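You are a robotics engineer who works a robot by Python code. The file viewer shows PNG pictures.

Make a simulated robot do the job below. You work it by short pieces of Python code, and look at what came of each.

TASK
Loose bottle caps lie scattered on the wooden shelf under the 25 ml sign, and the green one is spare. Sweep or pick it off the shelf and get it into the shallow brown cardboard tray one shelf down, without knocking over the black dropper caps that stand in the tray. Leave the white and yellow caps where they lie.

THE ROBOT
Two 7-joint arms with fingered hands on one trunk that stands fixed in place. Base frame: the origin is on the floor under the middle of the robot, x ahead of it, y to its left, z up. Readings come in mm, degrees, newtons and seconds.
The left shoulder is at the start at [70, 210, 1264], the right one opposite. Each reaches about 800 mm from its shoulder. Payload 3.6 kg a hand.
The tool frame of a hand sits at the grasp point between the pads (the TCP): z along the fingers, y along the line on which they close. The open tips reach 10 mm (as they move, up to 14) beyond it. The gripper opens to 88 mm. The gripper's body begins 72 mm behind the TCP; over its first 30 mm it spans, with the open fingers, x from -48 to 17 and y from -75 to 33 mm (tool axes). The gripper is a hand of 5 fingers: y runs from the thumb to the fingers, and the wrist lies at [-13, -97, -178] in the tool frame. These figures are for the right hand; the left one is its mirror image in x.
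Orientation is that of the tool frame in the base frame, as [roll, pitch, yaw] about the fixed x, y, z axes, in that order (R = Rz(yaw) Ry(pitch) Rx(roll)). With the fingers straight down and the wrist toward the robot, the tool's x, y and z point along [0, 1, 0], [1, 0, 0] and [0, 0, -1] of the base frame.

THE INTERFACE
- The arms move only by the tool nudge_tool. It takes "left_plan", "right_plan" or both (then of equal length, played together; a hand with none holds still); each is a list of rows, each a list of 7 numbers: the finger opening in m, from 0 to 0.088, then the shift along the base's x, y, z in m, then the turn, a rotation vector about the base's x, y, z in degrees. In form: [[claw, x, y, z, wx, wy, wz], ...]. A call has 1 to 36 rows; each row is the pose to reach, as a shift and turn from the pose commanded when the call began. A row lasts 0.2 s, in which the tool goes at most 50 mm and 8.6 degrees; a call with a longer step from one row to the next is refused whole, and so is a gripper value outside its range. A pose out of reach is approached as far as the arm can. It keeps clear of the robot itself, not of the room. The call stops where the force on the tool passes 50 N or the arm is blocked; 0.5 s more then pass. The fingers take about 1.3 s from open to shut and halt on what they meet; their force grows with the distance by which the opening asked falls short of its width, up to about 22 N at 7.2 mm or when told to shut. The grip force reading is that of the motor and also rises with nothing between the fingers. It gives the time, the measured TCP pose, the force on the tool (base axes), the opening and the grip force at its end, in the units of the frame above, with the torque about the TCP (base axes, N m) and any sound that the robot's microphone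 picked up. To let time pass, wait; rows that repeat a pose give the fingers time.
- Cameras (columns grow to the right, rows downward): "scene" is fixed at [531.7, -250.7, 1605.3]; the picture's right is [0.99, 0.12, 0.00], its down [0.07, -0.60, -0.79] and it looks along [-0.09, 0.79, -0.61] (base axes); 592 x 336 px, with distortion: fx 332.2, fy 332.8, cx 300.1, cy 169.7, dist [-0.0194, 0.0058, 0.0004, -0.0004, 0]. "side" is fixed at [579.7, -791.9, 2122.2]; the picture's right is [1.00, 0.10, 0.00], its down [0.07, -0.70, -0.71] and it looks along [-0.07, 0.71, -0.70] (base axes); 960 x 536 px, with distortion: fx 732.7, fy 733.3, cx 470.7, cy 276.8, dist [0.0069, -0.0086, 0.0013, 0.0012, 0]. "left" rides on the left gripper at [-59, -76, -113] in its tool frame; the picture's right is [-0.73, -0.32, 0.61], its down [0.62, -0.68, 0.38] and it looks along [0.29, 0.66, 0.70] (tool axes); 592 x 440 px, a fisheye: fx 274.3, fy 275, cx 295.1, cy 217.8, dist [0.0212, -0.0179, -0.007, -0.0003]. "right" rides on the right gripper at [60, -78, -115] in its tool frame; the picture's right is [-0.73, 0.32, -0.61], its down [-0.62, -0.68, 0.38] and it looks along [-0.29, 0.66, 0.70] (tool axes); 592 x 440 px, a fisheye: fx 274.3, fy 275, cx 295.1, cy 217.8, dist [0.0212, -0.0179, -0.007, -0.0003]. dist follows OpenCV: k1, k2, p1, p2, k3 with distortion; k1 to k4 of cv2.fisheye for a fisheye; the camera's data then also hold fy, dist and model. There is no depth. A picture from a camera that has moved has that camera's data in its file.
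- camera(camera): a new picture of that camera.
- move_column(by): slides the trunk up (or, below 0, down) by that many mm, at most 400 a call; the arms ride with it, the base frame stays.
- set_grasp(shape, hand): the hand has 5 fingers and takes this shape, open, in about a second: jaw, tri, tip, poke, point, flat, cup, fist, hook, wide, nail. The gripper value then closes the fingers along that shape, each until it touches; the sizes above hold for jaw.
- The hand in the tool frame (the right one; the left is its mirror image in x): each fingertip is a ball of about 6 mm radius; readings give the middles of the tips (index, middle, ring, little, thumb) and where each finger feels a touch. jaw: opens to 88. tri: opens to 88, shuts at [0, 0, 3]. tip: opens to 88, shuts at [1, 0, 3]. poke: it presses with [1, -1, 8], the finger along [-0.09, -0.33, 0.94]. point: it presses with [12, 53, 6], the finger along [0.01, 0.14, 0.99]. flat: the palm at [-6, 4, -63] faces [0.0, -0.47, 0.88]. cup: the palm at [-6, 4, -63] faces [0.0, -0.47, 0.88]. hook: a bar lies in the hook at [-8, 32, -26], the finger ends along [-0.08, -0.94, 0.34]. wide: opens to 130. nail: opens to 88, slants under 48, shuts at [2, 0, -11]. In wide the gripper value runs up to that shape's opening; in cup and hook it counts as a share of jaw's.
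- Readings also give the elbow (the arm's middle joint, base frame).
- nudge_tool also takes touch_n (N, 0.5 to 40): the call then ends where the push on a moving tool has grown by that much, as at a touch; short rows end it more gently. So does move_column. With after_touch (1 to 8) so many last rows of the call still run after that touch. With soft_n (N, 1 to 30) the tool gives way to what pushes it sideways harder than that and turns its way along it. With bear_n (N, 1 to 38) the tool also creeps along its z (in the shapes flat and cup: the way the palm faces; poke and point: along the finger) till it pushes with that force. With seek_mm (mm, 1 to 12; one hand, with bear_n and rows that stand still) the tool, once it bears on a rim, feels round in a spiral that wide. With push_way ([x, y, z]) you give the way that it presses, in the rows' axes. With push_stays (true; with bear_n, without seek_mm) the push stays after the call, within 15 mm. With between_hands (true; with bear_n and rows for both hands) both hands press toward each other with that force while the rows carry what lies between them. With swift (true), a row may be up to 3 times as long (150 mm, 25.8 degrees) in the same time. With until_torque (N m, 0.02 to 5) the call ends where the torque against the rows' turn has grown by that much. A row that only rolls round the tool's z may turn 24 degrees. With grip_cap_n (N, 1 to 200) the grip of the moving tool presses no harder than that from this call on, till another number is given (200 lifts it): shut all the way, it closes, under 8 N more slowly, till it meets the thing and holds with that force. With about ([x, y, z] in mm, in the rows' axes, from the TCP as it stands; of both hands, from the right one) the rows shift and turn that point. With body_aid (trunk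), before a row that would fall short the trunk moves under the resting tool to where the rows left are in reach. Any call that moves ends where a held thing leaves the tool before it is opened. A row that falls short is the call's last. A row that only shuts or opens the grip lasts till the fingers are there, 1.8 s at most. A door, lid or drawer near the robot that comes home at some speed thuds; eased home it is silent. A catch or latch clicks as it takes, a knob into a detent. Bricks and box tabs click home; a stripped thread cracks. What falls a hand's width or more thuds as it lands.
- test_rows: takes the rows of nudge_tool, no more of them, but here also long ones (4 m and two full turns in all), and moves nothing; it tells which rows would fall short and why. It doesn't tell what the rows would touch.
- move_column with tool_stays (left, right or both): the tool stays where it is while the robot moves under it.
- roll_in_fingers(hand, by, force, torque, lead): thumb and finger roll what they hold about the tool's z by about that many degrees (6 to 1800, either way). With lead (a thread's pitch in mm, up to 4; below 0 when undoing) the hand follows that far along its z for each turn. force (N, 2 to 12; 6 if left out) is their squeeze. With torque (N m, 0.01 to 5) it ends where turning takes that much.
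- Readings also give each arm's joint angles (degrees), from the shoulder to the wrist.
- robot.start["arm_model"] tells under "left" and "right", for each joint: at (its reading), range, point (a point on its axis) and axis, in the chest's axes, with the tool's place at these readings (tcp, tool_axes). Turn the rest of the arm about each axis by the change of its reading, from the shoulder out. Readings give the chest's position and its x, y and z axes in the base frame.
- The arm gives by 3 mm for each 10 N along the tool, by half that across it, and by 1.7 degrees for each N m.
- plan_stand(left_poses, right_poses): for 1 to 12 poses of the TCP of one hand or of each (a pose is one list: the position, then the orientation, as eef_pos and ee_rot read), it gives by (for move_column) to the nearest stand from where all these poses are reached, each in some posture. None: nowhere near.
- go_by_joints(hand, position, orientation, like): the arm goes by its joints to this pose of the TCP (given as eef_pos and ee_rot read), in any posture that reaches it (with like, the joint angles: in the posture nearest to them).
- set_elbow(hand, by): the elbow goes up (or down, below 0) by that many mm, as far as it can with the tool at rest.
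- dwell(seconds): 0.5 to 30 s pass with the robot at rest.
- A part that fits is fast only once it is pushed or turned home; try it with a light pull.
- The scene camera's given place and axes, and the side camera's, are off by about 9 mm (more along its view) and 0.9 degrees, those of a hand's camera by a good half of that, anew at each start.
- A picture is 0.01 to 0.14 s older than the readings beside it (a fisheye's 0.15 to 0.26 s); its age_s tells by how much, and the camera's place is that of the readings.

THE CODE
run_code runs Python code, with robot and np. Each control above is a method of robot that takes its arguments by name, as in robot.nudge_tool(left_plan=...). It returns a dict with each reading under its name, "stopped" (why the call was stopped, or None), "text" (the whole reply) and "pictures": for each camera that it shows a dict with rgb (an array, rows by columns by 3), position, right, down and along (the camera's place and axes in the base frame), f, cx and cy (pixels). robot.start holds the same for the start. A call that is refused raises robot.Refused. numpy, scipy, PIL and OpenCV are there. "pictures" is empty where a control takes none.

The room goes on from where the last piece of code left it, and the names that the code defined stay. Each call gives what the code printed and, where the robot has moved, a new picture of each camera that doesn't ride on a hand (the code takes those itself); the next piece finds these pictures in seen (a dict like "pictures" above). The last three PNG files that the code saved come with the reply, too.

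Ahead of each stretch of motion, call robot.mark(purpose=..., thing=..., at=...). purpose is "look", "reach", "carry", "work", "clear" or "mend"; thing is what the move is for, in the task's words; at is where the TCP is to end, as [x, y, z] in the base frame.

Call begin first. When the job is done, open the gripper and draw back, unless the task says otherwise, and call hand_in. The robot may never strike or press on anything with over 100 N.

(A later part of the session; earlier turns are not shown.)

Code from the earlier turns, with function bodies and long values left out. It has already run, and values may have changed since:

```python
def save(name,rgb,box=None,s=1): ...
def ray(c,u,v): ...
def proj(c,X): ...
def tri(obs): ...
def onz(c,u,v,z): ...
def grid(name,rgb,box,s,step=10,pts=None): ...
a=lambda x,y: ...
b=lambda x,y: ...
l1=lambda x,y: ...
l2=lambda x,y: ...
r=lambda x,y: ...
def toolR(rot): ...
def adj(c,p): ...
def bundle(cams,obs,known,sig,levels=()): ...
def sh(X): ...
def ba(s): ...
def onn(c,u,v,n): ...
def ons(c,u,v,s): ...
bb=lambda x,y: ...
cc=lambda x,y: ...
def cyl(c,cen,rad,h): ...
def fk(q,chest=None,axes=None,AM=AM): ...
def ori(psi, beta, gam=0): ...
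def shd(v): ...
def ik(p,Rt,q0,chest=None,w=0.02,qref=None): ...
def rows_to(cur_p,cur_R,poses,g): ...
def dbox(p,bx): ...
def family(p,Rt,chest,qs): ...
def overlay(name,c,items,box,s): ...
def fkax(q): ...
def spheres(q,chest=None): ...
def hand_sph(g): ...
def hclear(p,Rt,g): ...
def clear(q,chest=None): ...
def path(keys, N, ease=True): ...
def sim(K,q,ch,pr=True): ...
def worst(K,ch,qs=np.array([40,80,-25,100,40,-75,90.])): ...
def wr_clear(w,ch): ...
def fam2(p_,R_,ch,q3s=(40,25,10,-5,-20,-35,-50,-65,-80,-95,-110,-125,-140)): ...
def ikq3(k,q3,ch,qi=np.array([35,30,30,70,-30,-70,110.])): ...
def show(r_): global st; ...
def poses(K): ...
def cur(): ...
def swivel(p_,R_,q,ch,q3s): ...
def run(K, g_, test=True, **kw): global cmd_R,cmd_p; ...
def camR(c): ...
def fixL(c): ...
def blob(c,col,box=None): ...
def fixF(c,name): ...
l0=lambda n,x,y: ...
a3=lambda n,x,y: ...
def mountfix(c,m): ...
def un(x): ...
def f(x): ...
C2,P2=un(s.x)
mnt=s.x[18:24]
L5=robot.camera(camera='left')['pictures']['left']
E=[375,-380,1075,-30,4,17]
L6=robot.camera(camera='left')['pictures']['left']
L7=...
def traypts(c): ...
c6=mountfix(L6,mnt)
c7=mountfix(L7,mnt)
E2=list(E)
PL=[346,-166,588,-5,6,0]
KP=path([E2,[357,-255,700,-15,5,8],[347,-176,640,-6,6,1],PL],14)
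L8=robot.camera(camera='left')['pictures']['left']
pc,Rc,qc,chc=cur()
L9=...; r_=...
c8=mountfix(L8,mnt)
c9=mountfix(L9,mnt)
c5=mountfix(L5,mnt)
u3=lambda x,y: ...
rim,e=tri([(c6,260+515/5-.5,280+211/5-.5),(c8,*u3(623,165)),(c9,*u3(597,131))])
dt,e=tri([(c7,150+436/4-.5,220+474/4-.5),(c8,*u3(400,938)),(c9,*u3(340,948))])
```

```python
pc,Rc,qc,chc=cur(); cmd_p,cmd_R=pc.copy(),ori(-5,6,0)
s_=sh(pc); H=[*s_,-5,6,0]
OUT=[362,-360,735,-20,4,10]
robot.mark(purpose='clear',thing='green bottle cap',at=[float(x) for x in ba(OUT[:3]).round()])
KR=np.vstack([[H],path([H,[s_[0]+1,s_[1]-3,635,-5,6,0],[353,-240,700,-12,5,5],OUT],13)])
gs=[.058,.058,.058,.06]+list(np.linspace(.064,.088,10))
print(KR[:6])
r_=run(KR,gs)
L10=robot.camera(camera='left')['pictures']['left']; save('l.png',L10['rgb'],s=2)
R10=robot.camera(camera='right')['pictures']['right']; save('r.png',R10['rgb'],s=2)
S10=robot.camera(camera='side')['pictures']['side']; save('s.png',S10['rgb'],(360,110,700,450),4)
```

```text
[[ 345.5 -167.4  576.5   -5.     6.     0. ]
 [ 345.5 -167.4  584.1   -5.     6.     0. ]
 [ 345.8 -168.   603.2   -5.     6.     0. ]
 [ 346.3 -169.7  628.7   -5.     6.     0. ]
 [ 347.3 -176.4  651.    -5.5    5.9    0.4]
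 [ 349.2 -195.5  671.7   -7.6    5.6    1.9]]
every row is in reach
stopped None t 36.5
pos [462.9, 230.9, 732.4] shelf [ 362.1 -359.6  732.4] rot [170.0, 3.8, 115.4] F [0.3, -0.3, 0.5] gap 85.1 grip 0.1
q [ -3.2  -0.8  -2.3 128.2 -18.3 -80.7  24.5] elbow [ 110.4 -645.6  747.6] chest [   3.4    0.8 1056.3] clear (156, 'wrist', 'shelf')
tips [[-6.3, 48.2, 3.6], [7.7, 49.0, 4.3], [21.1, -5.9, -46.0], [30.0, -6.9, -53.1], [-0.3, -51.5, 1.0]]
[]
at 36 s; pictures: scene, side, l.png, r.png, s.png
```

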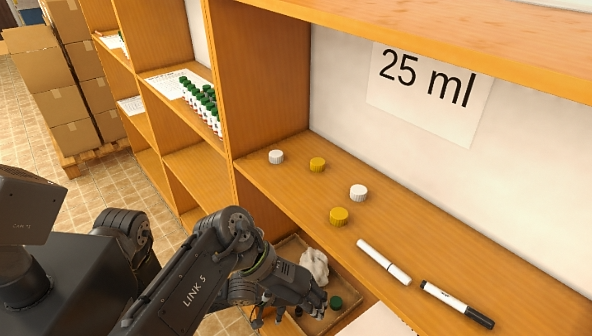

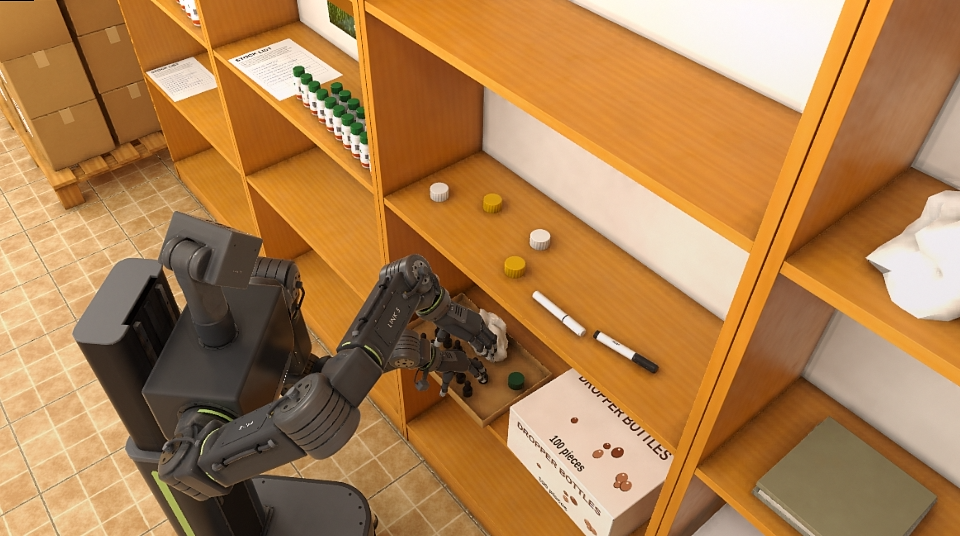

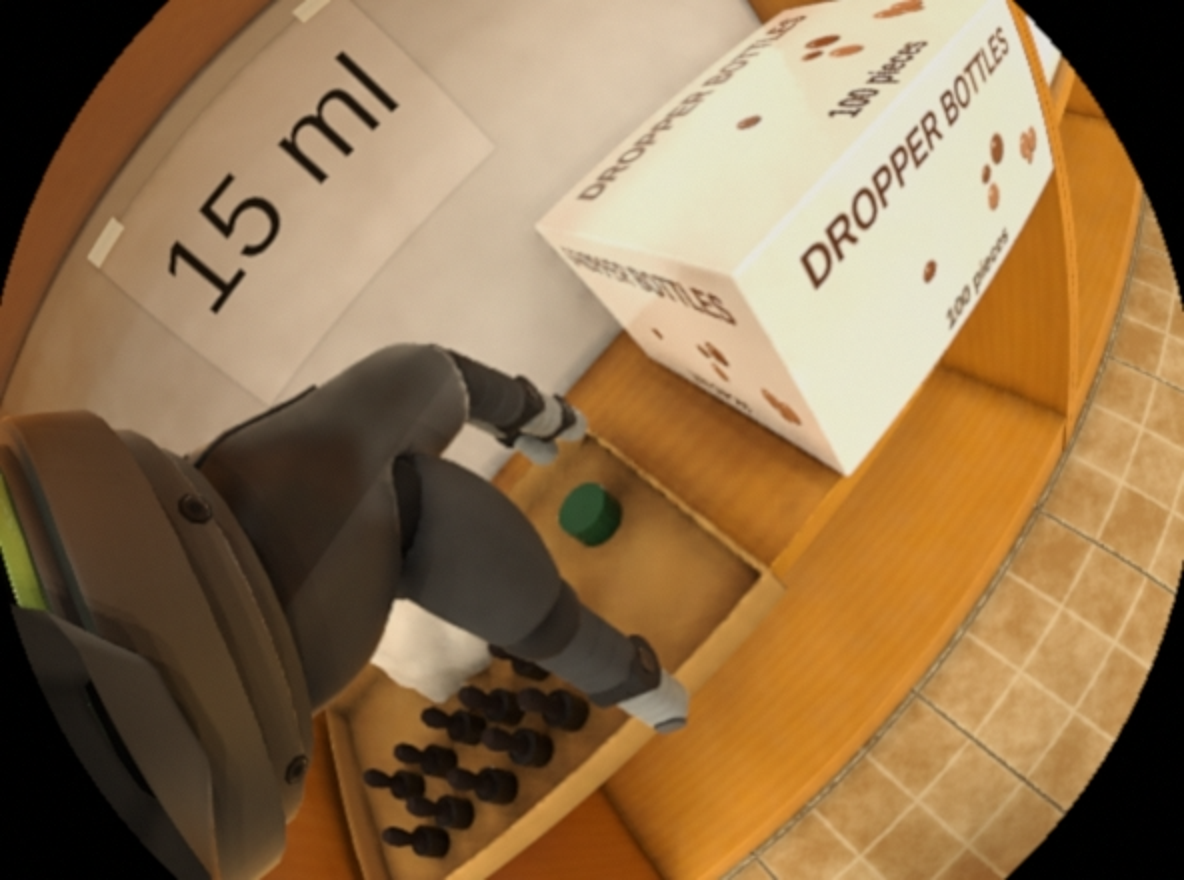

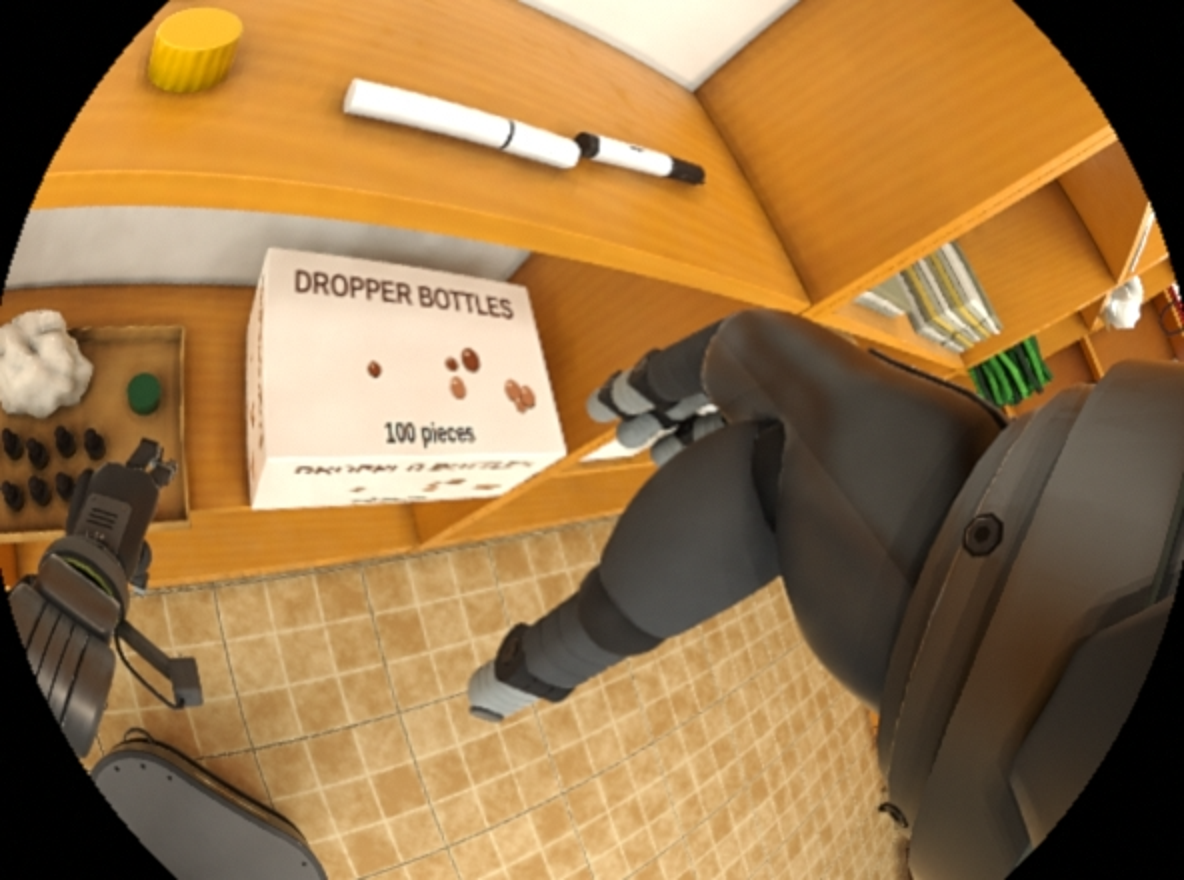

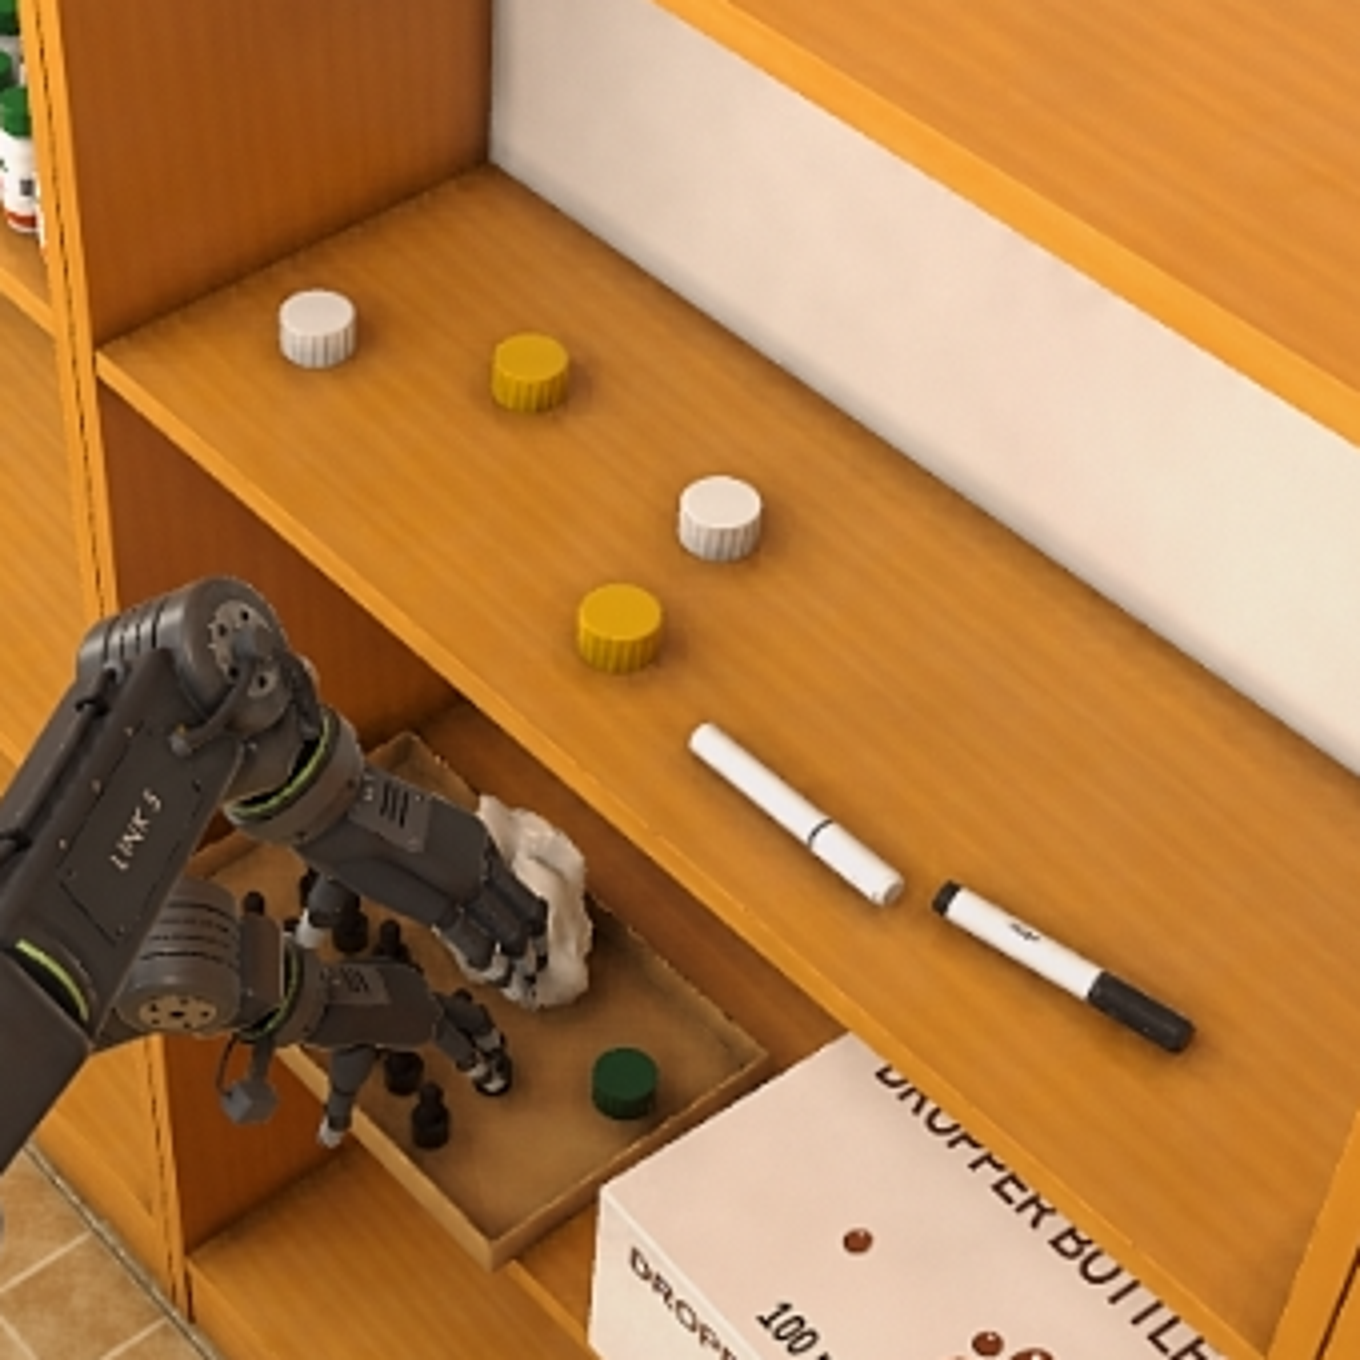

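Request:
hand_in()

```text
Handed in.
```

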